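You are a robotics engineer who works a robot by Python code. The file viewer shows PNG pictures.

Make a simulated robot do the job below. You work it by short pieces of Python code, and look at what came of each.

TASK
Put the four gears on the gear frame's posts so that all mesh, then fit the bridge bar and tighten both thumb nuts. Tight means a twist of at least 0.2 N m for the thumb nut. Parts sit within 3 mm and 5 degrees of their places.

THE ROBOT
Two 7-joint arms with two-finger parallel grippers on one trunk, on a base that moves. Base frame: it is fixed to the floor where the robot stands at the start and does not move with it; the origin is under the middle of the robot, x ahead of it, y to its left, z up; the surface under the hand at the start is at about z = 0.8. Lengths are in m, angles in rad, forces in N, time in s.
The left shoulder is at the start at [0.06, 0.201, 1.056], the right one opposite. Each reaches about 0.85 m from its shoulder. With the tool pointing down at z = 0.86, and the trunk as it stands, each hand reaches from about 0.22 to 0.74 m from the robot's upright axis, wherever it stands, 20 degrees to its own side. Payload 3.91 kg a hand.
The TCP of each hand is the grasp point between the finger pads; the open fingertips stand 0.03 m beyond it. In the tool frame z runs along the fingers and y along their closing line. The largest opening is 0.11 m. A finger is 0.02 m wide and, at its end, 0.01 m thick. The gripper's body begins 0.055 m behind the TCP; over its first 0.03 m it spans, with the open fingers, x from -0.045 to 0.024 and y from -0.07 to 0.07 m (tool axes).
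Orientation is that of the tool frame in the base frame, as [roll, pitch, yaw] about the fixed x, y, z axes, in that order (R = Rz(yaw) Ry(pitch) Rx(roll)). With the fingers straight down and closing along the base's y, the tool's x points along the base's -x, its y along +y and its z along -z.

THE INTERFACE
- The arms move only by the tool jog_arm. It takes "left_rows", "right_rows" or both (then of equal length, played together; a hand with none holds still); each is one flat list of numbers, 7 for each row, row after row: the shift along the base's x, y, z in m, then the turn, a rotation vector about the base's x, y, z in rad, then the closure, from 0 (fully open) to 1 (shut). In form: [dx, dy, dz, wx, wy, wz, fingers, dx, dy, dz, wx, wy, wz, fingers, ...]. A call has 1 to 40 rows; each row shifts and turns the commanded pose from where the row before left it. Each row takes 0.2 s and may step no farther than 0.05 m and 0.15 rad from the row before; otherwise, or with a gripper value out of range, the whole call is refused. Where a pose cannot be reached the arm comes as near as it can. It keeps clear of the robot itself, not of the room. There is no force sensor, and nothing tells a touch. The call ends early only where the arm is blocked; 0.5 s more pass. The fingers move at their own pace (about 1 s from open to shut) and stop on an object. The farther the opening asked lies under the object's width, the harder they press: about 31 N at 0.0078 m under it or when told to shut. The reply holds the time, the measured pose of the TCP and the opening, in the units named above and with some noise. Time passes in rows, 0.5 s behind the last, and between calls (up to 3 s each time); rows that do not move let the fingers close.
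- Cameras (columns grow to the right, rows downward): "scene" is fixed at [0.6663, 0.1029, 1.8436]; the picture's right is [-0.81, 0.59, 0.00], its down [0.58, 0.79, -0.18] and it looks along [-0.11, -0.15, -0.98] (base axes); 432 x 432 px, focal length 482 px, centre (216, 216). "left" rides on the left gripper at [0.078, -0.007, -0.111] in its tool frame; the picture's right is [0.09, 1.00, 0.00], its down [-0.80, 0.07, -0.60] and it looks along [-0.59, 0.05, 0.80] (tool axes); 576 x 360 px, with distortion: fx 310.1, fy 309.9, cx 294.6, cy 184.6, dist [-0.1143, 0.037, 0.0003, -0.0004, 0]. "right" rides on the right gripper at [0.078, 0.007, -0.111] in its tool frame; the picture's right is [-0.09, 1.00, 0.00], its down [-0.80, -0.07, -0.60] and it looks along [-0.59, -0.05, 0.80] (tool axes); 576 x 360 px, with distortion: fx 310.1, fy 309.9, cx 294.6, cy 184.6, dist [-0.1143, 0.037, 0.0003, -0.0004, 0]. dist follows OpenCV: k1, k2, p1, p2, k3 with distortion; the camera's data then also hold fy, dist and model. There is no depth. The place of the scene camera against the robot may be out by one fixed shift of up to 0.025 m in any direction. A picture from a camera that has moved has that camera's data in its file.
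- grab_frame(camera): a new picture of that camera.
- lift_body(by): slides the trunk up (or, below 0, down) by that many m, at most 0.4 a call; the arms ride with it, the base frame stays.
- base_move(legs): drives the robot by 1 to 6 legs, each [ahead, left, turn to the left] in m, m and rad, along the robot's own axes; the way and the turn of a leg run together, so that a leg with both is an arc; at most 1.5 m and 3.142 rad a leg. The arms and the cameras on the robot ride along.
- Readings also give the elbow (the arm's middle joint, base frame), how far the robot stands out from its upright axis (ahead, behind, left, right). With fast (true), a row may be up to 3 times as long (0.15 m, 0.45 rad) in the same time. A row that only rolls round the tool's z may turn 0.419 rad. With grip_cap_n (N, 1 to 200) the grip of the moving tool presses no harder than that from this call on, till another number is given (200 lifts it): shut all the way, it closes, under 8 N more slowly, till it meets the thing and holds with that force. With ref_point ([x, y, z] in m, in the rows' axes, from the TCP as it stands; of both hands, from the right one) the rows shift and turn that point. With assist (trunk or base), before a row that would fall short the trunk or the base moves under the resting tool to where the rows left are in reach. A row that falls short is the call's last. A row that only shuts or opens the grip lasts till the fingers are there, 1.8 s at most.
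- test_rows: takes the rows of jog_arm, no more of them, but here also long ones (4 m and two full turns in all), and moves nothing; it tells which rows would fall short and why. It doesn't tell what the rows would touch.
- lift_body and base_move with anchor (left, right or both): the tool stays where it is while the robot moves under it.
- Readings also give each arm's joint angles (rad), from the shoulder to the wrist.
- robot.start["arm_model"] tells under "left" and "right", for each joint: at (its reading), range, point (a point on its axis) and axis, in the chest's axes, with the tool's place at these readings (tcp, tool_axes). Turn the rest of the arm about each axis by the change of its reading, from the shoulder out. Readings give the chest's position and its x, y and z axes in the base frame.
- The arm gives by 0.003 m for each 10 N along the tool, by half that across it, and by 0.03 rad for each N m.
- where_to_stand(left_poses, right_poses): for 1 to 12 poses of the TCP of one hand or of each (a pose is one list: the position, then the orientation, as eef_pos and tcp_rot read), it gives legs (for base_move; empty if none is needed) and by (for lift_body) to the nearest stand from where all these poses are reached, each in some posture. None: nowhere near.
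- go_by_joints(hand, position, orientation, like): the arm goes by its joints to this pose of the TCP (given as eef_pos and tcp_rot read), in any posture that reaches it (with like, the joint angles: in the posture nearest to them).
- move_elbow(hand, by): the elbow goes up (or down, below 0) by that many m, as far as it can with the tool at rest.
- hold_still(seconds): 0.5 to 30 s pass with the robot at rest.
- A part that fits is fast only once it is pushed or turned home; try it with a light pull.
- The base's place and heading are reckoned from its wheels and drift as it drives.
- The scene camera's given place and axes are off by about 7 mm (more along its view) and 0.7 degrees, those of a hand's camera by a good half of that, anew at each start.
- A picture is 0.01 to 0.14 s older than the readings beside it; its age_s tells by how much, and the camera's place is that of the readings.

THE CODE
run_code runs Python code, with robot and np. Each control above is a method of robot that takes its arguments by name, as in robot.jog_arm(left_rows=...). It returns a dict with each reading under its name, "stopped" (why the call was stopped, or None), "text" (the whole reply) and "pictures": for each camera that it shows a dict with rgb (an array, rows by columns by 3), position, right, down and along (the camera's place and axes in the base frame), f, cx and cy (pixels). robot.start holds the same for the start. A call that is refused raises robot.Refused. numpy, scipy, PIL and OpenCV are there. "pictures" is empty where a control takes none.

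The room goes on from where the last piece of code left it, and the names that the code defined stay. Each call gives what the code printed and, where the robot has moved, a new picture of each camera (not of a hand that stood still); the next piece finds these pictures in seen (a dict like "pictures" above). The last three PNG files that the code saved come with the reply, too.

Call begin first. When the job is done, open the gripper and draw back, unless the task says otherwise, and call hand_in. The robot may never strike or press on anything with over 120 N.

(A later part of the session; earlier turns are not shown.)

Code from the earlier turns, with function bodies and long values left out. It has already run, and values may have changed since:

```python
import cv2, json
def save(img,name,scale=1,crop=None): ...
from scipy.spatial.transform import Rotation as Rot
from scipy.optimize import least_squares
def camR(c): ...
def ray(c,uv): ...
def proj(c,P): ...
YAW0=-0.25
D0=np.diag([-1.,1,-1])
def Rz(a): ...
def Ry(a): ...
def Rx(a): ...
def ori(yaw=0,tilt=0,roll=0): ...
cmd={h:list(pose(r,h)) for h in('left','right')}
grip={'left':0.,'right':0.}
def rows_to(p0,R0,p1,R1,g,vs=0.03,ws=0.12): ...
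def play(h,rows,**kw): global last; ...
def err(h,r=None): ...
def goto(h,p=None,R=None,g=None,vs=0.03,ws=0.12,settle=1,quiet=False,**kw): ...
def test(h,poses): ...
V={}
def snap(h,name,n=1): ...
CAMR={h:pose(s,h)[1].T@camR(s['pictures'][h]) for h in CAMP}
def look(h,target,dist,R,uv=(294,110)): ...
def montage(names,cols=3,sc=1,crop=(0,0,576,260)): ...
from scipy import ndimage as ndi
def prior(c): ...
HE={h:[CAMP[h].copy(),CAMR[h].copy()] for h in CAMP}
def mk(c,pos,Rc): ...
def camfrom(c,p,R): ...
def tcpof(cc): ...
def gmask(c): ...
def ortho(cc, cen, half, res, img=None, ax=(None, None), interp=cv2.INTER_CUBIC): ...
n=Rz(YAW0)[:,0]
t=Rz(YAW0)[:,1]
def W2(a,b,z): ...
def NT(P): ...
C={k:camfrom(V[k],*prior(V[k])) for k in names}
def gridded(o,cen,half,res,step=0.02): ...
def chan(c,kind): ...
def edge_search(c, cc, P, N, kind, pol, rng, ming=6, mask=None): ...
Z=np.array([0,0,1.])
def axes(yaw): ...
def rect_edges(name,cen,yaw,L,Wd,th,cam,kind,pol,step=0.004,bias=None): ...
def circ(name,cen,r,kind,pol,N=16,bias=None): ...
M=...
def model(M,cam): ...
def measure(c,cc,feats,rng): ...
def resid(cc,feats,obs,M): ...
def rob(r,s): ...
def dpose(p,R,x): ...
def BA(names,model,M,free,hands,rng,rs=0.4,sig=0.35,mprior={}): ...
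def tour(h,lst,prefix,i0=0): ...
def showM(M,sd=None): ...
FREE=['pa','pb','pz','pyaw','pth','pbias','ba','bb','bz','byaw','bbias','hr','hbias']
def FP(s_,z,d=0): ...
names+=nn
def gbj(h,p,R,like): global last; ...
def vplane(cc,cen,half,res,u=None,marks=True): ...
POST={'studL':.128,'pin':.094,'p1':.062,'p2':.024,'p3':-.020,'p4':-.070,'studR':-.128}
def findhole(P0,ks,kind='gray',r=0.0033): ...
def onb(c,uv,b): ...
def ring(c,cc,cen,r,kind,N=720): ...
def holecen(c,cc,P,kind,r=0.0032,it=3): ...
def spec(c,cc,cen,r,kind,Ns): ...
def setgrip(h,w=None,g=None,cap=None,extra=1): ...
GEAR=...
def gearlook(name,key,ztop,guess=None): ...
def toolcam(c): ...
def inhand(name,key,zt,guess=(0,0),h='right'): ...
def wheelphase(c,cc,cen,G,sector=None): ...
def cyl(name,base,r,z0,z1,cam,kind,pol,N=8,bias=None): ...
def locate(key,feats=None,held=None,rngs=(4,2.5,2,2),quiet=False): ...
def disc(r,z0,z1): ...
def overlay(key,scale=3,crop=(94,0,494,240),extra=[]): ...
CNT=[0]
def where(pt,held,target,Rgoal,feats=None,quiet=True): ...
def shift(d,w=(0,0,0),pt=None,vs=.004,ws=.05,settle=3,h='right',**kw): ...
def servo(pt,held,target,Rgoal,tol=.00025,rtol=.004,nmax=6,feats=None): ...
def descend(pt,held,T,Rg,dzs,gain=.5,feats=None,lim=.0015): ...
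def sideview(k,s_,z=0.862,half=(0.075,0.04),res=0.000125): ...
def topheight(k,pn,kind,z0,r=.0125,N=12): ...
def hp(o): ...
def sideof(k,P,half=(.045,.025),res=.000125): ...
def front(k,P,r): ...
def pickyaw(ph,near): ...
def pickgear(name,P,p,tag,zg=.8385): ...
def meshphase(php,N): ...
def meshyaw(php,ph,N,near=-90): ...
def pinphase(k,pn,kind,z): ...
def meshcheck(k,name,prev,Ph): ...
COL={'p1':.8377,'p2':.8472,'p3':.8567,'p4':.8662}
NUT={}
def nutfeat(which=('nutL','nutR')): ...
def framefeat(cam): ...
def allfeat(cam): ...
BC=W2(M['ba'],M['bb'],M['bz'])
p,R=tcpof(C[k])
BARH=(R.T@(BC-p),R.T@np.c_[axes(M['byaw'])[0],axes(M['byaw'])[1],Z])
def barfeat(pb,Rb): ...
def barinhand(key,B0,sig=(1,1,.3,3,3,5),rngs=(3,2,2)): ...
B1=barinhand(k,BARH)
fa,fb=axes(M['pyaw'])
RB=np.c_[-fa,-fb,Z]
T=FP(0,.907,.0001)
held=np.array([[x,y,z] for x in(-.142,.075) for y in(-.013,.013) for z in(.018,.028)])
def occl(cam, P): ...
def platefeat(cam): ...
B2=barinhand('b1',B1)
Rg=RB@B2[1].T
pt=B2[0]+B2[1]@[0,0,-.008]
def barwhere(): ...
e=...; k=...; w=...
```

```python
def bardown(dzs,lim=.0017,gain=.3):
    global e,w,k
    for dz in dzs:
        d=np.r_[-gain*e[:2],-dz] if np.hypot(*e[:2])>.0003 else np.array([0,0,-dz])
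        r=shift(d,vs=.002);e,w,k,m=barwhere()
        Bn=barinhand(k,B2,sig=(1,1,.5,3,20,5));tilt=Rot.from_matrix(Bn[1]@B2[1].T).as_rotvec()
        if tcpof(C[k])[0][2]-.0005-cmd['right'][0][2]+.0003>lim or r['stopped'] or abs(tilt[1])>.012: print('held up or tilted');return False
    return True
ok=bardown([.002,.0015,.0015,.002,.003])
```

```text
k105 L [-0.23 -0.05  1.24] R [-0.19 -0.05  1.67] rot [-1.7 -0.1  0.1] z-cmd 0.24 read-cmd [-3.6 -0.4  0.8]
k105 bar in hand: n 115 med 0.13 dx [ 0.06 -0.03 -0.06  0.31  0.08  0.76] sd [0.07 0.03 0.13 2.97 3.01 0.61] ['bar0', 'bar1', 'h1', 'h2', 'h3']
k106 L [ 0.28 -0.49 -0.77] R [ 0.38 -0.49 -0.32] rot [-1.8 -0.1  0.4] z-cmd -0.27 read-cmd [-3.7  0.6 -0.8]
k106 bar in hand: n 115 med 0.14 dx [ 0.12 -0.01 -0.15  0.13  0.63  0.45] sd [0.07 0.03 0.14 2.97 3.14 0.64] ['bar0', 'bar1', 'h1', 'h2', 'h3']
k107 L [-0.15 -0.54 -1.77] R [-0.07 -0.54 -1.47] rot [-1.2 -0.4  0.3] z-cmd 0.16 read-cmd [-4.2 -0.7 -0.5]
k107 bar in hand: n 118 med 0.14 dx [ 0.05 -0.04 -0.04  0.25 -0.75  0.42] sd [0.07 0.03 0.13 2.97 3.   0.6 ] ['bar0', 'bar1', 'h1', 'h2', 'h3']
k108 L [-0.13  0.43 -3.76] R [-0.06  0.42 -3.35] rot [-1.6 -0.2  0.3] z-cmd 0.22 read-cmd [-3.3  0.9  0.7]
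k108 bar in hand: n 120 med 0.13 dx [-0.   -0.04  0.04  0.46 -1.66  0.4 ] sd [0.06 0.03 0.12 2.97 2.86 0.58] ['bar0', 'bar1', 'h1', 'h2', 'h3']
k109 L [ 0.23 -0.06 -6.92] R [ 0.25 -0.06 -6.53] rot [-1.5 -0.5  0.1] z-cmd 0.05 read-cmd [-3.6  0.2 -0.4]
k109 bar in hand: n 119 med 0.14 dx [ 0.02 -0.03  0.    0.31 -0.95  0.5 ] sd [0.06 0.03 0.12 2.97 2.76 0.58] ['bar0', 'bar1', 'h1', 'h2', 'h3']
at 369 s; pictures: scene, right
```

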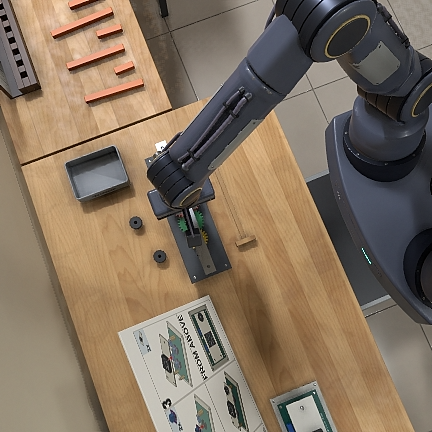

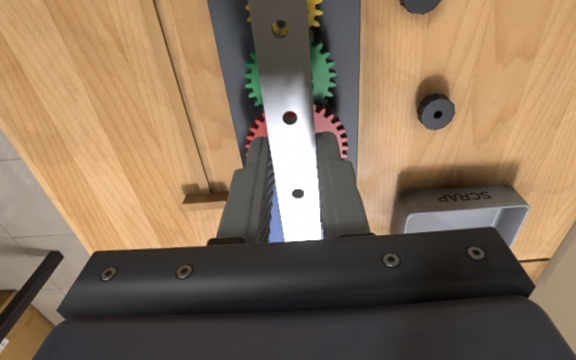

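```python
ok=bardown([.004,.002,.002,.002,.002,.001,.001,.001])
save(V[k]['rgb'],'a.png',4,(194,0,394,240))
```

```text
k110 L [ -0.11  -0.16 -10.68] R [ -0.05  -0.16 -10.08] rot [-2.3  0.3  0.2] z-cmd 0.40 read-cmd [-4.1  0.3  0.1]
k110 bar in hand: n 131 med 0.12 dx [ 0.   -0.04  0.05  0.29 -2.25  0.53] sd [0.06 0.03 0.11 2.97 2.54 0.54] ['bar0', 'bar1', 'h1', 'h2', 'h3']
k111 L [  0.14   0.45 -13.64] R [  0.29   0.45 -13.18] rot [-1.8 -0.3  0.6] z-cmd -0.63 read-cmd [-4.5 -0.  -0.2]
k111 bar in hand: n 131 med 0.13 dx [ 0.07 -0.03 -0.08  0.29 -0.14  0.86] sd [0.06 0.03 0.11 2.97 2.51 0.54] ['bar0', 'bar1', 'h1', 'h2', 'h3']
k112 L [  0.15  -0.34 -14.79] R [  0.18  -0.34 -14.49] rot [-1.2 -0.7  0.1] z-cmd 0.14 read-cmd [-3.5 -1.4  1.1]
k112 bar in hand: n 131 med 0.13 dx [ 0.1  -0.02 -0.11  0.22 -0.03  0.66] sd [0.06 0.03 0.11 2.97 2.59 0.55] ['bar0', 'bar1', 'h1', 'h2', 'h3']
k113 L [  0.33   0.47 -17.52] R [  0.37   0.47 -17.03] rot [-1.9 -0.9  0.2] z-cmd -0.49 read-cmd [-2.9  0.8 -1.5]
k113 bar in hand: n 131 med 0.12 dx [ 0.06 -0.03 -0.02  0.36  1.08  0.78] sd [0.06 0.03 0.11 2.97 2.57 0.54] ['bar0', 'bar1', 'h1', 'h2', 'h3']
k114 L [ -0.16   0.42 -18.48] R [  0.03   0.42 -18.09] rot [-1.5 -0.9  0.8] z-cmd 0.49 read-cmd [-3.8 -0.3 -0.2]
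k114 bar in hand: n 125 med 0.1 dx [ 0.06 -0.03 -0.02  0.42  2.06  0.99] sd [0.06 0.03 0.11 2.97 2.55 0.56] ['bar0', 'bar1', 'h1', 'h2', 'h3']
k115 L [  0.39   0.31 -19.06] R [  0.42   0.31 -19.27] rot [ 0.9 -0.   0.1] z-cmd 0.62 read-cmd [-3.6  0.3  0.2]
k115 bar in hand: n 131 med 0.11 dx [ 0.09 -0.04 -0.07  0.37  4.4   0.9 ] sd [0.06 0.03 0.11 2.97 2.52 0.54] ['bar0', 'bar1', 'h1', 'h2', 'h3']
k116 L [  0.38   0.31 -19.09] R [  0.47   0.31 -19.28] rot [ 0.7 -0.5  0.3] z-cmd 1.59 read-cmd [-3.5  0.4  1.2]
k116 bar in hand: n 133 med 0.1 dx [ 0.07 -0.03 -0.03  0.31  3.56  0.92] sd [0.05 0.03 0.11 2.97 2.51 0.53] ['bar0', 'bar1', 'h1', 'h2', 'h3']
held up or tilted
at 376 s; pictures: scene, right, a.png
```

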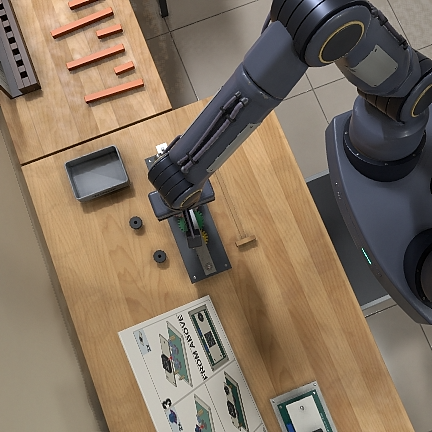

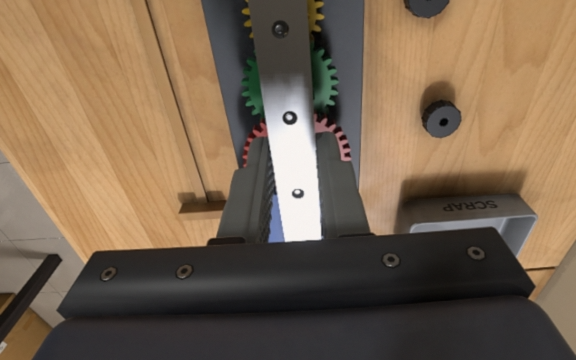

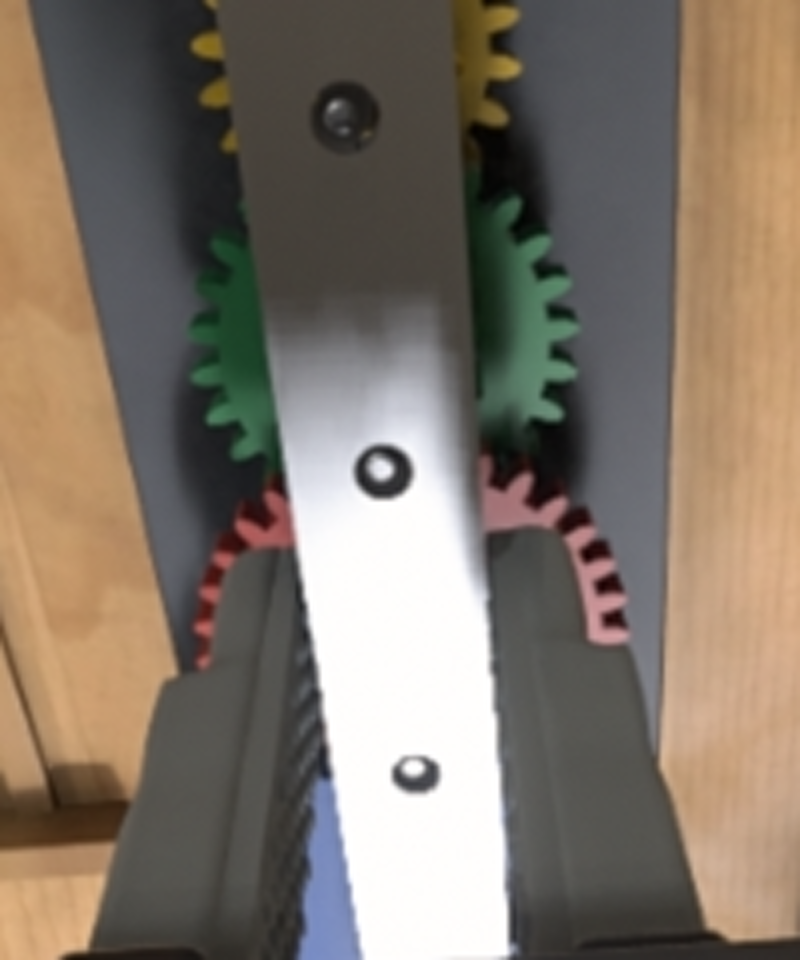

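```python
shift([0,0,.0012]);setgrip('right',0.04)
goto('right',np.r_[cmd['right'][0][:2],.98],vs=.015,quiet=True)
setgrip('right',0.11)
R=ori(0,-.3);lst=[(look('right',FP(0,.87),.30,R,(294,60)),R)]
R=ori(0,.3);lst.append((look('right',FP(0,.87),.33,R,(294,70)),R))
print([NT(p) for p,R in lst])
nb=tour('right',lst,'u')
for k in nb: locate(k,framefeat)
BT=(FP(0,.8955),RB)
def fitbar(k,B0,sig=(1,1,2,3,10,5)):
    c=V[k];cc=C[k];x=np.zeros(6)
    for rng in(3,2,2):
        ob=measure(c,cc,barfeat(*dpose(*B0,x)),rng)
        sol=least_squares(lambda x:np.r_[rob(resid(cc,barfeat(*dpose(*B0,x)),ob,M),.35)/.3,x/np.array(sig)],x);x=sol.x
    print(k,'bar offset',NT(x[:3]).round(2),NT(x[3:]).round(1),list(ob))
for k in nb: fitbar(k,BT)
save(np.vstack([vplane(C['u0'],FP(0,.88,-.011),(.15,.045),.0002),ortho(C['u1'],FP(0,.8955),(.15,.045),.0002)]),'a.png')
```

```text
right width 0.0405 None
right width 0.11 None
[array([0.5584, 0.0753, 1.0423]), array([0.6566, 0.0768, 1.0707])]
u0 [0.5553 0.0764 1.0429] [-0.321, 0.188, -0.023, 1.965, -0.559, 0.86, 0.586]
u1 [0.6537 0.0768 1.072 ] [-0.202, 0.761, -0.012, 0.995, -0.269, 1.752, 0.244]
u0 n 120 med 0.14 dx [-1.17  0.07  0.7  -0.25 -0.06  0.29] sd [0.17 0.22 0.13 0.77 0.7  0.59] ['plate1', 'plate2', 'plate3', 'hnutL', 'hnutR']
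u1 n 230 med 0.13 dx [-0.97 -0.28  1.04 -0.52  0.79  1.34] sd [0.2  0.22 0.14 0.76 0.77 0.34] ['plate0', 'plate1', 'plate2', 'plate3', 'hnutL', 'hnutR']
u0 bar offset [-0.26  0.13  1.05] [ 4.6 -4.1  0.6] ['bar0', 'bar1', 'bar2', 'h0', 'h1', 'h2', 'h3', 'h4', 'h5']
u1 bar offset [0.07 0.31 1.3 ] [ 0.7 -2.3 -0.6] ['bar0', 'bar1', 'bar2', 'bar3', 'h0', 'h1', 'h2', 'h3', 'h4', 'h5']
at 386 s; pictures: scene, right, a.png
```

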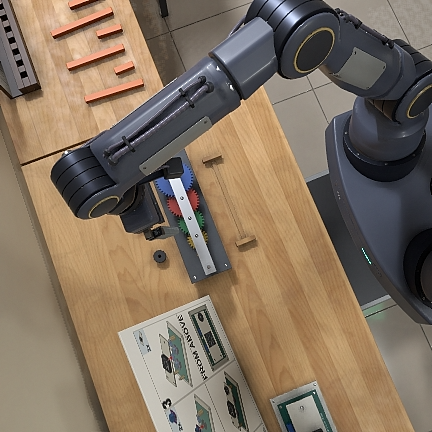

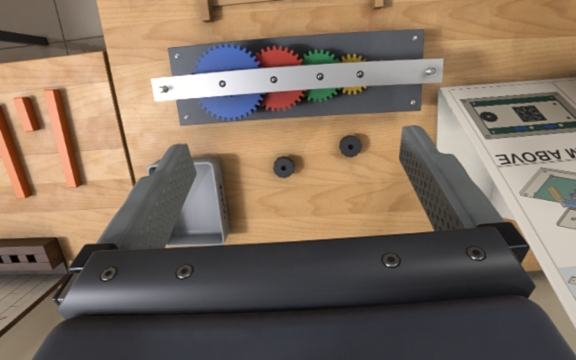

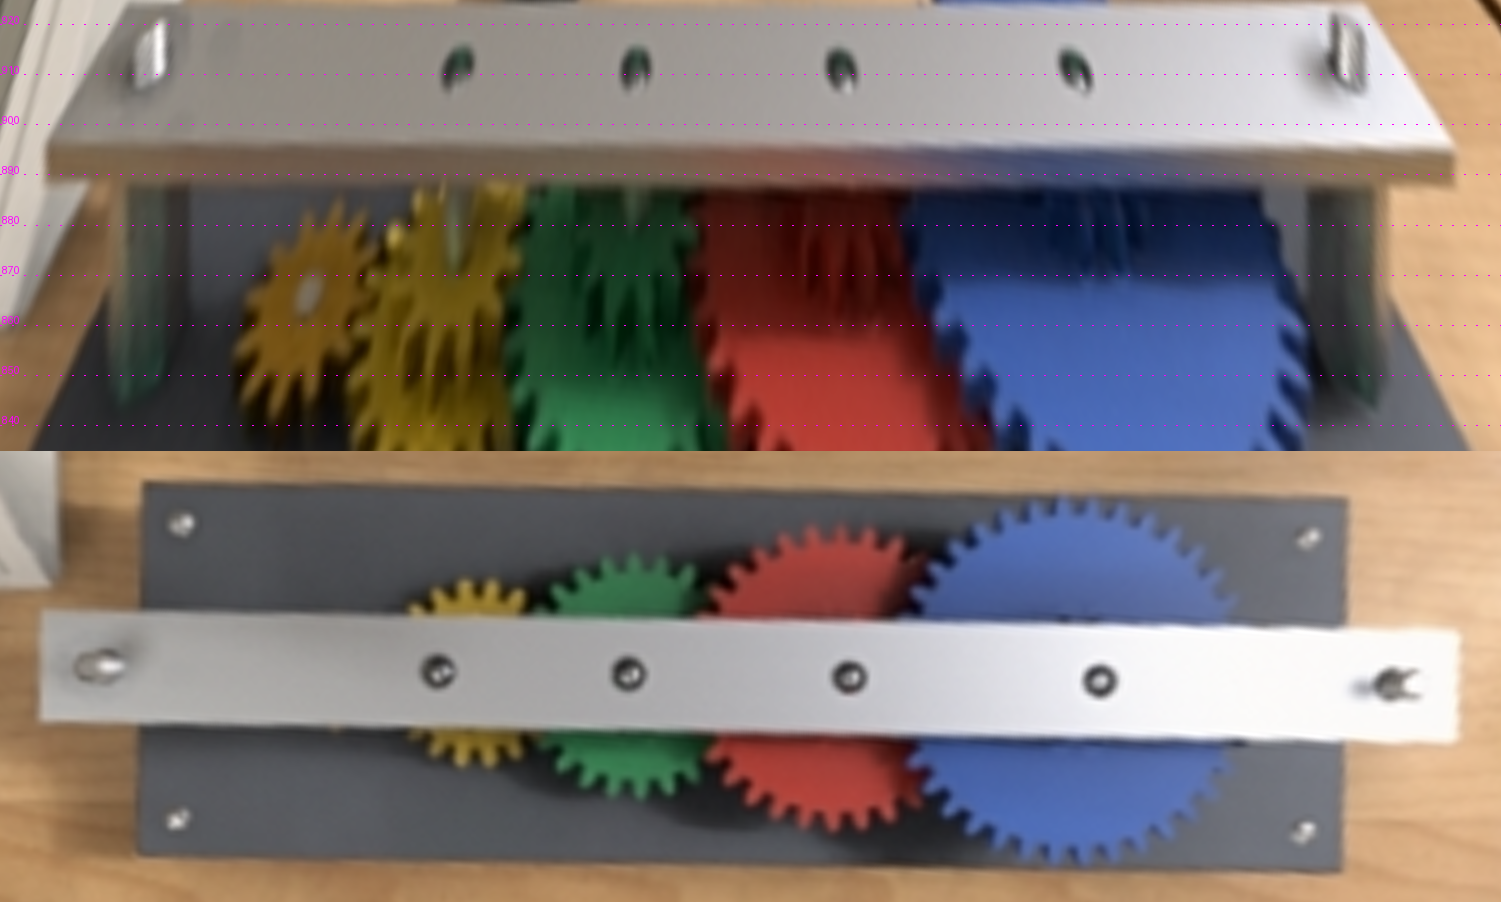

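```python
old=names+['t%d'%i for i in range(7)]+['k%d'%i for i in (1,10,17,23,24,30,38,46,49,60,68,69,82,90,91,94)]
def model2(M,cam):
    f=model(M,cam);out=[]
    for a,P,T_,O,*r in f: out.append((a,P,T_,O,*r))
    return out
M2=dict(M);sd=BA(old,model,M2,FREE+['pL','pW'],['right'],2);showM(M2,sd[1]);print(HE['right'][0],Rot.from_matrix(HE['right'][1]@CAMR['right'].T).as_rotvec(),sd[0])
ims=[]
for k,nm in [('k46','nutL'),('k23','nutL'),('k68','nutR'),('k116','nutR'),('k46','nutR')]:
    P,r=holecen(V[k],C[k],np.r_[NUT[nm][:2],.8158],'gray',.003)
    o=ortho(C[k],P,.018,.00012);o=np.clip(255*(o/255.)**.6,0,255).astype(np.uint8);cv2.circle(o,(150,150),int(.014/.00012),(255,0,255),1);ims.append(o)
    print(k,nm,NT(P)*1000,r,[spec(V[k],C[k],P,rr,'gray',list(range(8,30))) for rr in(.0135,.014)])
save(np.hstack(ims),'a.png')
```

```text
n 11565 median |r| 0.101 >0.7: 0.019
pa 608.83±0.10, pb 74.87±0.10, pz 834.41±0.31, pyaw -13.97±0.87, pL 287.79±0.12, pW 89.66±0.08, pth 2.26±0.09, pbias 0.46±0.35, ba 513.96±0.10, bb 75.05±0.11, bz 823.81±0.30, byaw -14.05±0.88, bL 282.00, bW 22.00, bbias 0.15±0.06, hr 3.54±0.03, hbias -0.46±0.28, h0 -128.00, h1 -62.00, h2 -24.00, h3 20.00, h4 70.00, h5 128.00, nbias 0.00
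[ 0.0827  0.0074 -0.1119] [-0.0011 -0.0055  0.0005] [0.1285 0.1431 0.3087 0.3383 0.3678 0.8752]
k46 nutL [698.4638 136.692  815.8   ] 0.003395050664101719 [(11, np.float64(4.5), np.float64(-8.3)), (11, np.float64(3.8), np.float64(-7.9))]
k23 nutL [698.3161 136.6754 815.8   ] 0.003335543886681251 [(11, np.float64(3.9), np.float64(-7.98)), (11, np.float64(4.1), np.float64(-8.53))]
k68 nutR [720.4388  48.9697 815.8   ] 0.0033028552006128483 [(11, np.float64(4.3), np.float64(-12.96)), (11, np.float64(5.0), np.float64(-13.13))]
k116 nutR [720.0981  48.8537 815.8   ] 0.003285797050309682 [(11, np.float64(4.2), np.float64(-11.66)), (11, np.float64(4.9), np.float64(-12.26))]
k46 nutR [720.4337  48.7638 815.8   ] 0.003259800480113902 [(11, np.float64(3.0), np.float64(-12.5)), (11, np.float64(3.5), np.float64(-13.98))]
at 386 s; pictures: a.png
```

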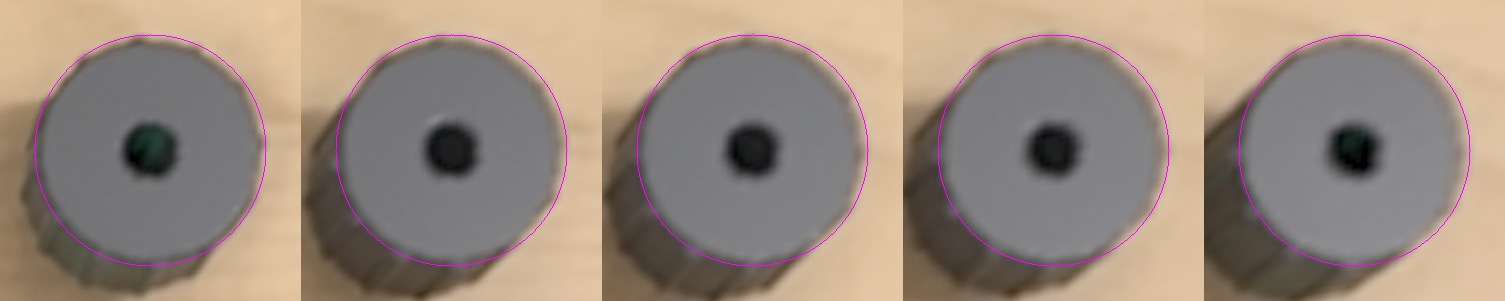

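```python
M.update(M2);NUT={'nutL':W2(.69835,.1367,.8158),'nutR':W2(.72035,.04887,.8158)}
for k in('t0','t1','t2','k40'):
    a=locate(k,allfeat,quiet=True);b=locate(k,framefeat,quiet=True);print((NT(b[0]-a[0])*1000).round(2),(Rot.from_matrix(b[1]@a[1].T).as_rotvec()*1000).round(1))
for k in('u0','u1'): locate(k,framefeat,quiet=True);fitbar(k,(FP(0,.8955),RB))
def nutlook(nm,key,guess=None):
    c=snap('right',key,4);cc=camfrom(c,*prior(c));C[key]=cc
    P,r=holecen(c,cc,NUT[nm] if guess is None else guess,'gray',.0033);p,R=tcpof(cc)
    print(nm,'hole',NT(P),'r',round(r*1000,2),'in tool',np.round(R.T@(P-p)*1000,2),'tcp',NT(p));return P,p,R
setgrip('right',0.045)
goto('right',NUT['nutR']+[0,0,.13],ori(0),quiet=True)
goto('right',NUT['nutR']+[0,0,.06],vs=.015,settle=3)
P,p,R=nutlook('nutR','n0')
def picknut(nm,P,p,tag,zg=.8327):
    d=P-p;d[2]=0
    goto('right',np.r_[(cmd['right'][0]+d)[:2],.852],vs=.012,settle=3,quiet=True)
    P,p,R=nutlook(nm,tag+'2',P);d=P-p;d[2]=0;dz=p[2]-cmd['right'][0][2]
    goto('right',np.r_[(cmd['right'][0]+d*.8)[:2],zg-dz*.7],vs=.007,settle=3,quiet=True)
    P,p,R=nutlook(nm,tag+'3',P);z1=p[2];d=P-p;d[2]=0
    if np.linalg.norm(d)>.0006:
        shift(d*.8);P,p,R=nutlook(nm,tag+'3',P);z1=p[2]
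    setgrip('right',g=1,cap=10,extra=3)
    P,p,R=nutlook(nm,tag+'4',P);zt=(z1+p[2])/2-.8158
    goto('right',cmd['right'][0]+[0,0,.03],vs=.01,settle=2,quiet=True)
    Ph=nutinhand(tag+'5',zt)
    save(np.hstack([cv2.resize(V[k]['rgb'][100:220,224:364],None,fx=5,fy=5,interpolation=cv2.INTER_CUBIC) for k in(tag+'3',tag+'5')]),'a.png')
    return Ph
def nutinhand(key,zt,new=True):
    c=snap('right',key,4) if new else V[key];cc=toolcam(c);P,r=holecen(c,cc,[0,0,-zt],'gray',.0033)
    print('nut in hand',np.round(ori().T@P*1000,2),'r',round(r*1000,2),'w',c['w']);return ori().T@P
Ph=picknut('nutR',P,p,'n')
```

```text
[0.03 0.06 0.27] [ 0.6  0.5 -0.3]
[0.04 0.04 0.37] [ 0.9  0.5 -0.1]
[0.17 0.08 0.44] [ 0.3  1.5 -0. ]
[-0.03 -0.03 -0.06] [ 0.1 -0.5 -0. ]
u0 bar offset [-0.32  0.05  0.93] [ 4.9 -5.9  0.9] ['bar0', 'bar1', 'bar2', 'h0', 'h1', 'h2', 'h3', 'h4', 'h5']
u1 bar offset [0.04 0.17 1.16] [ 1.2 -3.1 -0.9] ['bar0', 'bar1', 'bar2', 'bar3', 'h0', 'h1', 'h2', 'h3', 'h4', 'h5']
right width 0.0497 None
right at [0.7069, -0.13, 0.8776] err mm [-3.1  0.9  1.8] mrad [-5.4  1.4  2.4] w 0.0451 q [-0.049, 0.948, -0.033, 1.218, -0.387, 1.021, 0.241]
nutR hole [0.7208 0.0491 0.8158] r 3.32 in tool [-2.83  0.25 61.14] tcp [0.718  0.0491 0.8769]
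nutR hole [0.7205 0.0487 0.8158] r 3.33 in tool [ 0.22  0.11 36.96] tcp [0.7207 0.0487 0.8528]
nutR hole [0.7208 0.0481 0.8158] r 3.37 in tool [-0.34 -0.32 16.72] tcp [0.7204 0.0484 0.8325]
right width 0.0264 None
nutR hole [0.7206 0.048  0.8158] r 3.4 in tool [ 0.17 -0.16 17.28] tcp [0.7208 0.0482 0.8331]
nut in hand [ 0.32 -0.15 17.  ] r 3.39 w 0.0264
at 398 s; pictures: scene, right, a.png
```

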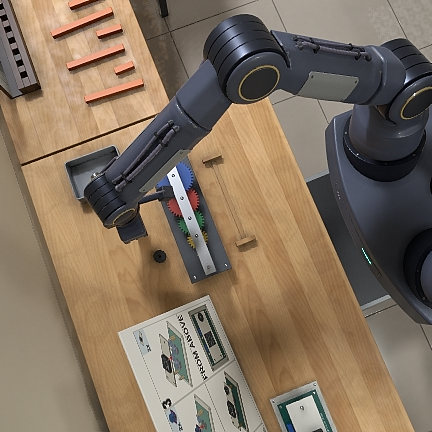

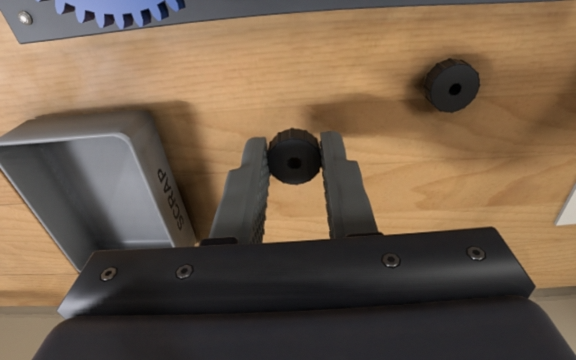

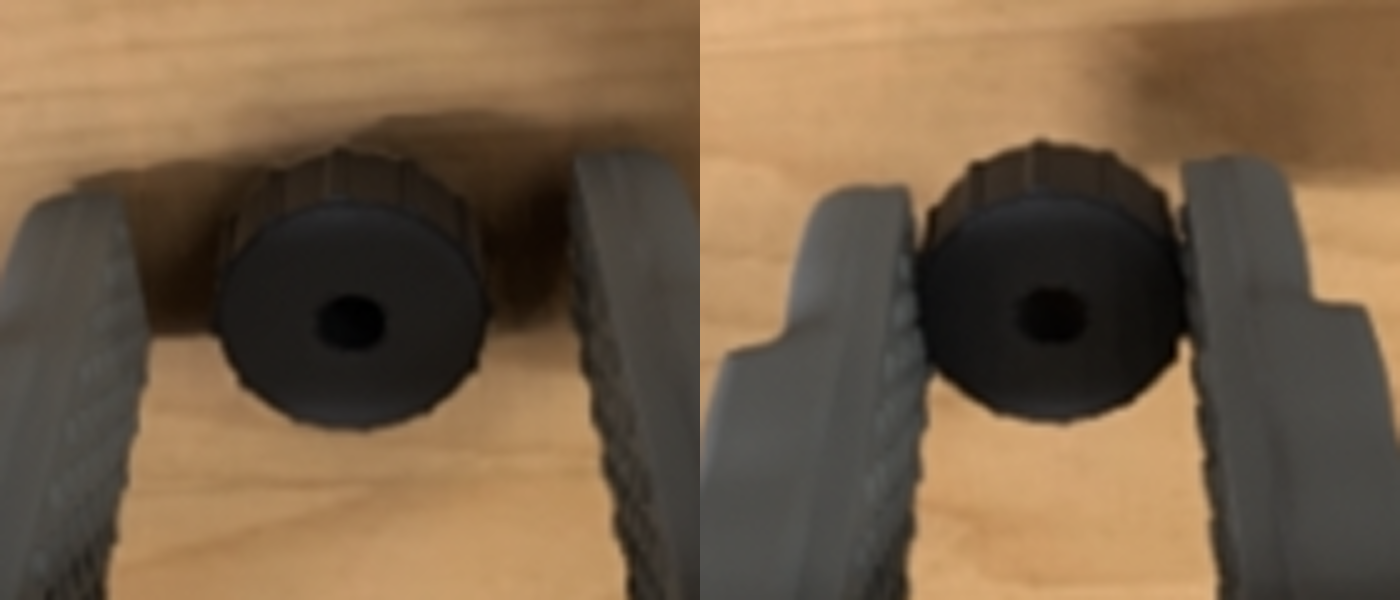

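```python
BT=[FP(.0001,.8962,0),RB]
occl0=occl
def occl(cam,P):
    hid=occl0(cam,P)
    for z in(.887,.8962):
        X=cam+(P-cam)*((z-cam[2])/(P[:,2]-cam[2]))[:,None]-FP(0,z)
        hid|=(abs(X@fa)<.014)&(abs(X@fb)<.144)
    for z in np.linspace(.836,.887,8):
        X=cam+(P-cam)*((z-cam[2])/(P[:,2]-cam[2]))[:,None]
        for s_ in(.128,-.128): hid|=np.linalg.norm((X-FP(s_,z))[:,:2],axis=1)<.009
    return hid
def platefeat(cam):
    out=[]
    for a,P,T_,O,*r in rect_edges('plate',W2(M['pa'],M['pb'],M['pz']),M['pyaw'],M['pL'],M['pW'],M['pth'],cam,'r',1,(120,44),'pbias'):
        v=~occl(cam,P)
        if v.sum()>=3: out.append((a,P[v],T_[v],O[v],*r))
    return out
def topfeat(cam): return platefeat(cam)+[f for f in barfeat(*BT) if f[0][:3]=='bar']
goto('right',np.r_[cmd['right'][0][:2],.99],vs=.02,quiet=True)
T=FP(-.128,.907,.0001);pt=Ph+[0,0,.016];held=disc(.016,.016,.035)
goto('right',T+[0,0,.99-.907],ori(np.radians(45)),quiet=True)
Rg=ori(np.radians(135));goto('right',None,Rg,quiet=True)
goto('right',T+[0,0,.008]-Rg@pt,Rg,vs=.012,settle=3)
e,w,k=where(pt,held,T,Rg,feats=platefeat,quiet=False)
p,Rt=locate(k,topfeat,held);print(NT(p+Rt@pt-T)*1000)
def overlay2(key,feats,scale=3,crop=(94,0,494,240),extra=[]):
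    cc=C[key];o=cv2.resize(V[key]['rgb'],None,fx=scale,fy=scale,interpolation=cv2.INTER_CUBIC)
    P=np.vstack([f[1] for f in feats(cc['position'])]+extra);q=(P-cc['position'])@camR(cc);P=P[np.hypot(q[:,0],q[:,1])<1.4*q[:,2]]
    for uv in proj(cc,P): cv2.circle(o,tuple(np.round((uv+.5)*scale-.5).astype(int)),1,(255,0,255),-1)
    return o[crop[1]*scale:crop[3]*scale,crop[0]*scale:crop[2]*scale]
save(overlay2(k,topfeat,4,(144,20,444,240),[circ('',FP(-.128,.8962,.0001),.003,0,0,12)[0][1]]),'a.png')
```

```text
right at [0.5711, -0.2009, 0.9509] err mm [-3.7  0.6  2.9] mrad [5.2 4.9 2.4] w 0.0264 q [0.401, 0.525, 0.375, 1.649, -0.62, 1.061, -2.105]
k117 n 156 med 0.06 dx [ 0.05  0.07  0.02 -0.03 -0.08 -0.85] sd [0.11 0.14 0.49 0.88 0.88 0.3 ] ['plate0', 'plate3']
k117 err ntz mm [-2.8   0.39  9.81] rot [2.3 4.7 0.7] tcp z - cmd 1.81 w 0.0264
k117 n 169 med 0.06 dx [-0.04 -0.02  0.49 -0.05 -0.65 -0.97] sd [0.09 0.13 0.31 0.78 0.77 0.29] ['plate0', 'plate3', 'bar1', 'bar2']
[-2.8458  0.2796 10.2901]
at 407 s; pictures: scene, right, a.png
```

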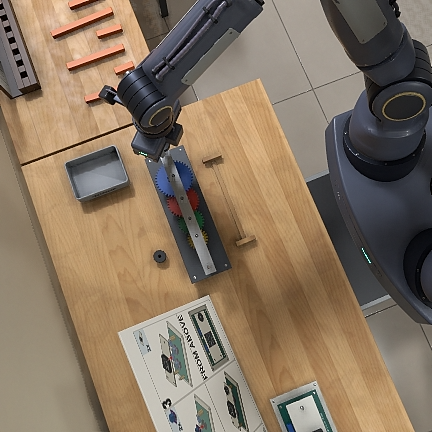

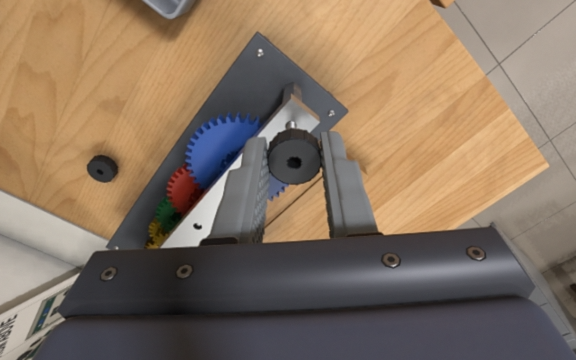

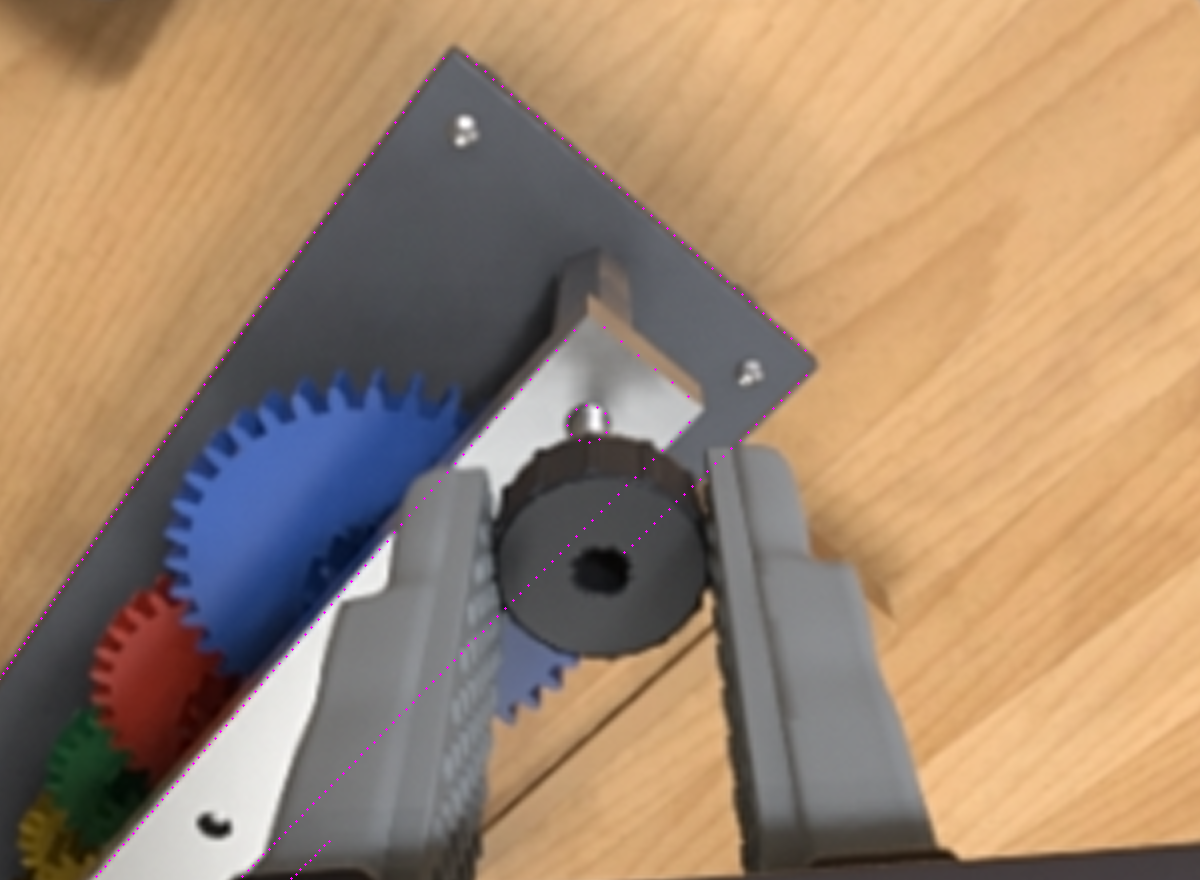

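```python
def gmask(c):
    if c['h']=='scene': return np.ones((432,432),np.uint8)
    m=np.ones((360,576),np.uint8);cc=mk(c,HE[c['h']][0],HE[c['h']][1]); w=c['w']/2
    for sg in(-1,1):
        for segs in(((0.0305,0.0105),(0.0,0.012)),((0.009,0.016),(-0.045,0.024))):
            P=[[x,sg*y,z] for z,ym in segs for x in(-.0115,.0115) for y in(w-.001,w+ym)]
            cv2.fillConvexPoly(m,cv2.convexHull(proj(cc,P).astype(np.int32)),0)
    poly=np.array([[0,290],[45,290],[70,243],[510,219],[545,270],[576,300],[576,360],[0,360]])
    cv2.fillPoly(m,[poly.astype(np.int32)],0); m=cv2.erode(m,np.ones((5,5),np.uint8));m[:2]=0;m[:,:2]=0;m[:,-2:]=0
    return m
e,w,k=servo(pt,held,T+[0,0,.003],Rg,rtol=.005,feats=topfeat,tol=.0003)
e,w,k=descend(pt,held,T,Rg,[.002,.0015,.001,.001,.001,.001,.001,.001,.0015,.0015],lim=.0013,gain=.3,feats=topfeat)
nutinhand(k,Ph[2],False)
save(overlay2(k,topfeat,4,(174,20,414,220)),'a.png')
```

```text
k118 err ntz mm [-2.92  0.17  7.44] rot [3.3 3.  0.8] tcp z - cmd 2.44 w 0.0264
k119 err ntz mm [ 1.46 -0.01 -0.13] rot [-2.7 -3.2  0.7] tcp z - cmd 2.31 w 0.0264
k120 err ntz mm [-0.57  0.06 -0.91] rot [-3.  -4.1  0.8] tcp z - cmd 1.40 w 0.0264
k121 err ntz mm [-0.92 -0.41 -0.5 ] rot [-2.3 -3.5  0.8] tcp z - cmd 1.17 w 0.0264
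k122 err ntz mm [0.18 0.66 0.61] rot [-2.1 -3.   0.8] tcp z - cmd 1.93 w 0.0264
k123 err ntz mm [-0.24  0.05 -0.13] rot [-1.2 -3.   0.8] tcp z - cmd 1.62 w 0.0264
k124 err ntz mm [-0.23  0.05  2.88] rot [-1.2 -3.   0.8] tcp z - cmd 1.63 w 0.0264
k125 err ntz mm [0.72 0.33 0.95] rot [-2.1 -3.   0.7] tcp z - cmd 1.70 w 0.0264
k126 err ntz mm [ 0.31 -0.14 -0.83] rot [-1.7 -2.4  0.7] tcp z - cmd 1.42 w 0.0264
k127 err ntz mm [-0.57  0.18 -1.35] rot [1.  3.9 0.8] tcp z - cmd 1.90 w 0.0264
k128 err ntz mm [-0.34  0.23 -3.13] rot [0.3 4.8 0.7] tcp z - cmd 1.12 w 0.0264
k129 err ntz mm [-0.32  0.27 -3.2 ] rot [0.2 4.8 0.8] tcp z - cmd 2.05 w 0.0264
k130 err ntz mm [ 0.09  0.38 -4.64] rot [0.9 6.  0.9] tcp z - cmd 1.61 w 0.0264
k131 err ntz mm [-0.28 -0.27 -6.02] rot [1.7 5.3 0.8] tcp z - cmd 1.23 w 0.0264
k132 err ntz mm [-0.01 -0.11 -6.47] rot [1.2 3.9 0.8] tcp z - cmd 1.78 w 0.0264
k133 err ntz mm [-0.01 -0.06 -6.63] rot [1.3 3.8 0.9] tcp z - cmd 3.12 w 0.0264
held up
nut in hand [ 0.82 -0.16 17.  ] r 3.56 w 0.0264
at 419 s; pictures: scene, right, a.png
```

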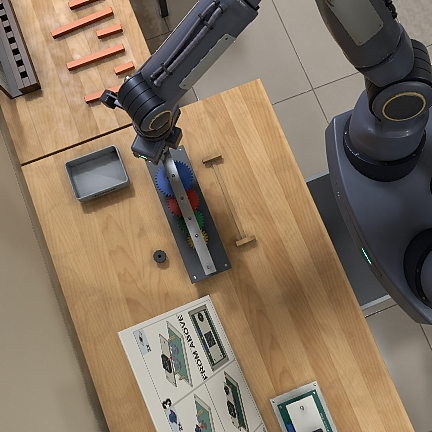

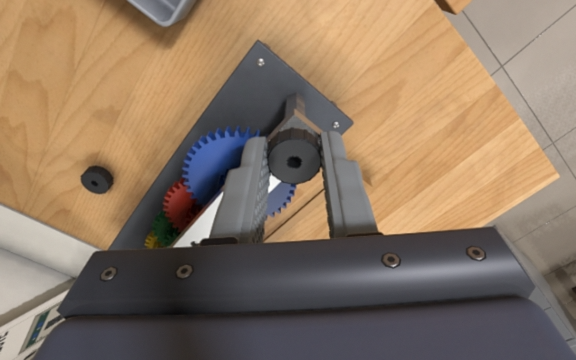

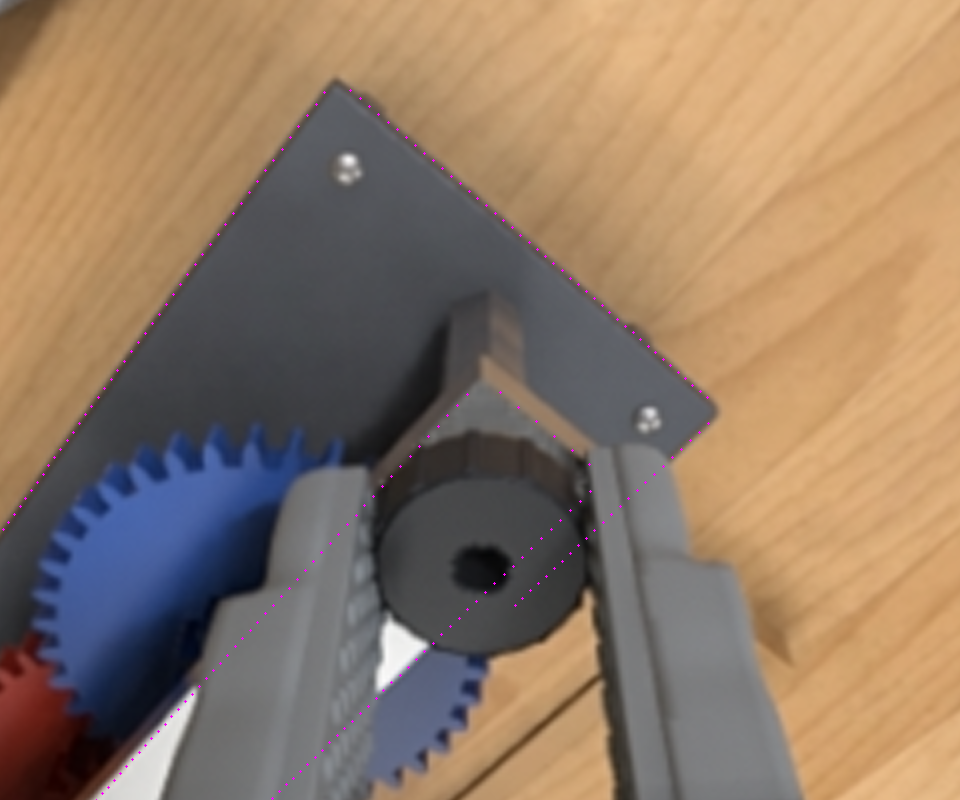

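```python
def ribphase(c,P):
    # P: nut top centre in tool frame; phase of the ribs on the wall that faces the camera
    cc=toolcam(c);cen=ori()@P;an=np.pi+np.radians(np.arange(-50,50.1,.5));rows=[]
    for dz in np.arange(.004,.0121,.001):
        X=cen-[0,0,dz]+.0133*(np.cos(an)[:,None]*n+np.sin(an)[:,None]*t);uv=proj(cc,X)
        rows.append(ndi.map_coordinates(chan(c,'gray'),[uv[:,1],uv[:,0]],order=3,prefilter=False))
    v=np.mean(rows,0);v=np.log(v+3);return v-ndi.gaussian_filter1d(v,16,mode='nearest')
def turn(deg,dz=0,pt=np.zeros(3),step=.14,settle=3,h='right'):
    N=int(np.ceil(abs(np.radians(deg))/step));a=np.radians(deg)/N;R=cmd[h][1];rows=[]
    for i in range(N):
        R1=Rz(a)@R;d=(R-R1)@np.r_[pt[:2],0]+[0,0,dz/N];rows.append(list(d)+[0,0,a,grip[h]]);R=R1
    return play(h,rows+[[0]*6+[grip[h]]]*settle)
def cyaw(R=None):
    R=cmd['right'][1] if R is None else R;X=R@D0.T;return np.degrees(np.arctan2(X[1,0],X[0,0])-YAW0+np.pi)%360-180
def nutstate(zt,new=True,k=None,quiet=False):
    if new: CNT[0]+=1;k='k%d'%CNT[0];snap('right',k,3)
    p,Rt=locate(k,topfeat,held,quiet=True);c=V[k];cc=toolcam(c)
    try: P,r=holecen(c,cc,[0,0,-zt],'gray',.0033);P=ori().T@P
    except Exception: P=np.array([0,0,zt])
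    ax=Rt.T@(np.r_[T[:2],p[2]-zt]-p)
    lag=Rot.from_matrix(Rt@c['cmd'][1].T).as_rotvec()*1000
    if not quiet: print(k,'yaw %.0f'%cyaw(c['cmd'][1]),'tcp z %.2f'%(p[2]*1000),'z-cmd %.2f'%((p[2]-c['cmd'][0][2])*1000),'stud in tool',(ax[:2]*1000).round(2),'hole',(P[:2]*1000).round(2),'rot-cmd',lag.round(1),'w',c['w'],'q7',c['q'][6])
    return dict(k=k,p=p,R=Rt,P=P,ax=ax,lag=lag)
def crops(ks,sc=3,box=(254,115,336,195),gam=.55):
    return np.hstack([np.clip(255*(cv2.resize(V[k]['rgb'][box[1]:box[3],box[0]:box[2]],None,fx=sc,fy=sc,interpolation=cv2.INTER_CUBIC)/255.)**gam,0,255).astype(np.uint8) for k in ks])
st=[nutstate(.017)]
for i in range(4):
    r=turn(-65,-.0001,np.array([.0005,-.00015,0]));st.append(nutstate(.017))
    if r['stopped']: break
save(crops([x['k'] for x in st],4),'a.png')
```

```text
k134 yaw 135 tcp z 933.37 z-cmd 3.12 stud in tool [ 0.23 -0.17] hole [ 0.84 -0.15] rot-cmd [2.2 2.2 2.4] w 0.0264 q7 -2.094
k135 yaw 70 tcp z 933.00 z-cmd 2.86 stud in tool [ 0.19 -0.1 ] hole [ 0.73 -0.18] rot-cmd [ 4.5 -1.4  7.2] w 0.0264 q7 -1.065
k136 yaw 5 tcp z 933.01 z-cmd 2.96 stud in tool [0.31 0.03] hole [ 0.39 -0.11] rot-cmd [-0.8 -1.7  1.3] w 0.0264 q7 -0.031
k137 yaw -60 tcp z 932.20 z-cmd 2.26 stud in tool [0.68 0.01] hole [ 0.65 -0.23] rot-cmd [-0.6  7.2  6.6] w 0.0264 q7 0.963
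k138 yaw -125 tcp z 932.16 z-cmd 2.31 stud in tool [ 0.73 -0.04] hole [ 0.53 -0.09] rot-cmd [ 3.4  5.8 -0.8] w 0.0264 q7 1.951
at 429 s; pictures: scene, right, a.png
```

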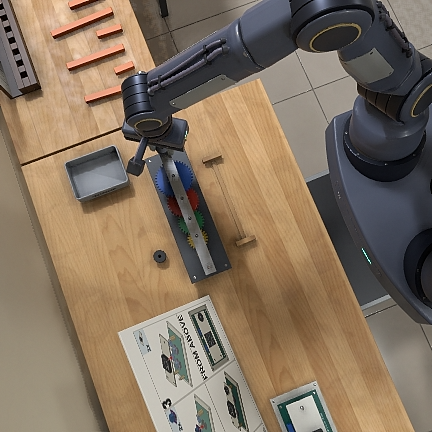

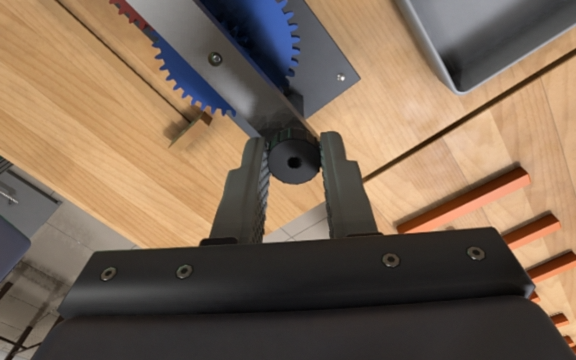

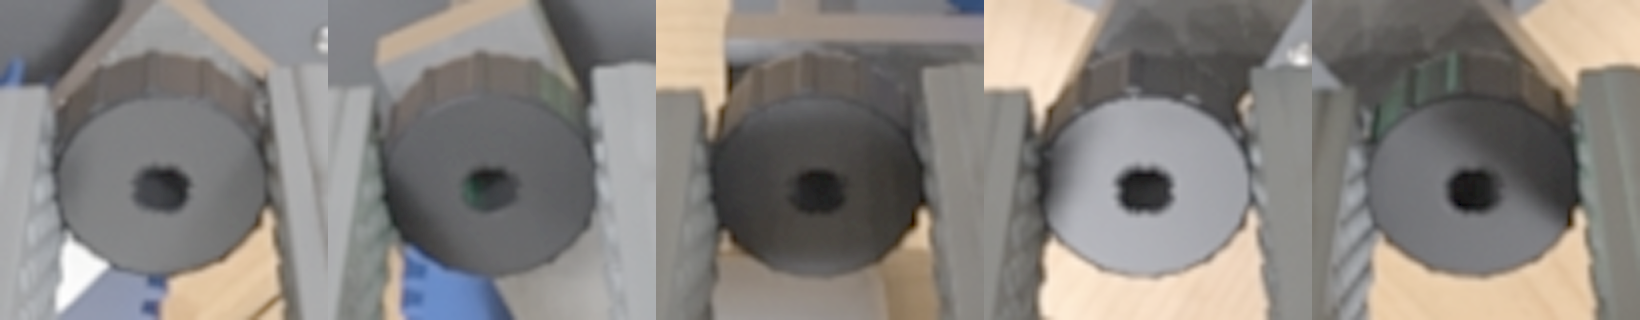

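```python
def rewind(to,zgoal,zt):
    setgrip('right',0.038)
    cur=cyaw();turn(to-cur,0,step=.35)
    for i in range(4):
        s_=nutstate(zt,quiet=True);d=np.r_[T[:2],zgoal]-s_['p']
        if np.hypot(*d[:2])<.00045 and abs(d[2])<.0007: break
        if i<3: shift(d*.7)
    s_=nutstate(zt,False,s_['k']);return s_
def stroke(total,nch,zt,dz=-.0008,cap=10):
    setgrip('right',g=1,cap=cap,extra=2)
    st=[nutstate(zt)];ax=st[0]['ax']
    for i in range(nch):
        r=turn(-total/nch,dz/nch,np.r_[ax[0],0,0]);st.append(nutstate(zt))
        if r['stopped'] or abs(st[-1]['lag'][2])>18: print('lagging');break
    return st
def nuttop(s_):
    # height of the nut's top, from where its bore shows on the stud's axis
    c=V[s_['k']];cc=C[s_['k']];uv=proj(mk(c,*HE['right']),s_['P']);d=ray(cc,uv);o=cc['position']
    l=((T-o)[:2]@d[:2])/(d[:2]@d[:2]);return (o+l*d)[2]
print([round(nuttop(x)*1000,2) for x in st])
s0=rewind(135,.9325,.017);print('nut top',nuttop(s0))
st=stroke(260,4,.017);print([round(nuttop(x)*1000,2) for x in st])
save(crops([x['k'] for x in st],4),'a.png')
```

```text
[np.float64(915.42), np.float64(915.18), np.float64(915.91), np.float64(915.29), np.float64(915.48)]
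right width 0.0384 None
k142 yaw 135 tcp z 932.70 z-cmd 1.99 stud in tool [-0.38  0.1 ] hole [0.02 0.28] rot-cmd [0.9 1.8 4.7] w 0.0384 q7 -2.098
nut top 0.9150586774997189
right width 0.026 None
k143 yaw 135 tcp z 932.49 z-cmd 1.78 stud in tool [-0.22 -0.22] hole [ 0.27 -0.13] rot-cmd [ 0.4 -0.3  3.3] w 0.026 q7 -2.096
k144 yaw 70 tcp z 932.30 z-cmd 1.79 stud in tool [-0.28 -0.16] hole [ 0.26 -0.22] rot-cmd [ 0.8 -3.7  6.2] w 0.026 q7 -1.065
k145 yaw 5 tcp z 932.38 z-cmd 2.08 stud in tool [-0.27  0.01] hole [-0.04 -0.3 ] rot-cmd [-5.1  1.8  7.7] w 0.0259 q7 -0.017
k146 yaw -60 tcp z 931.76 z-cmd 1.66 stud in tool [-0.05  0.02] hole [ 0.1  -0.18] rot-cmd [-2.1  5.3  5.5] w 0.0259 q7 0.983
k147 yaw -125 tcp z 932.08 z-cmd 2.17 stud in tool [-0.14  0.12] hole [0.09 0.  ] rot-cmd [-0.   5.8  3.5] w 0.0259 q7 1.951
[np.float64(914.73), np.float64(914.48), np.float64(915.07), np.float64(914.57), np.float64(914.73)]
at 448 s; pictures: scene, a.png
```

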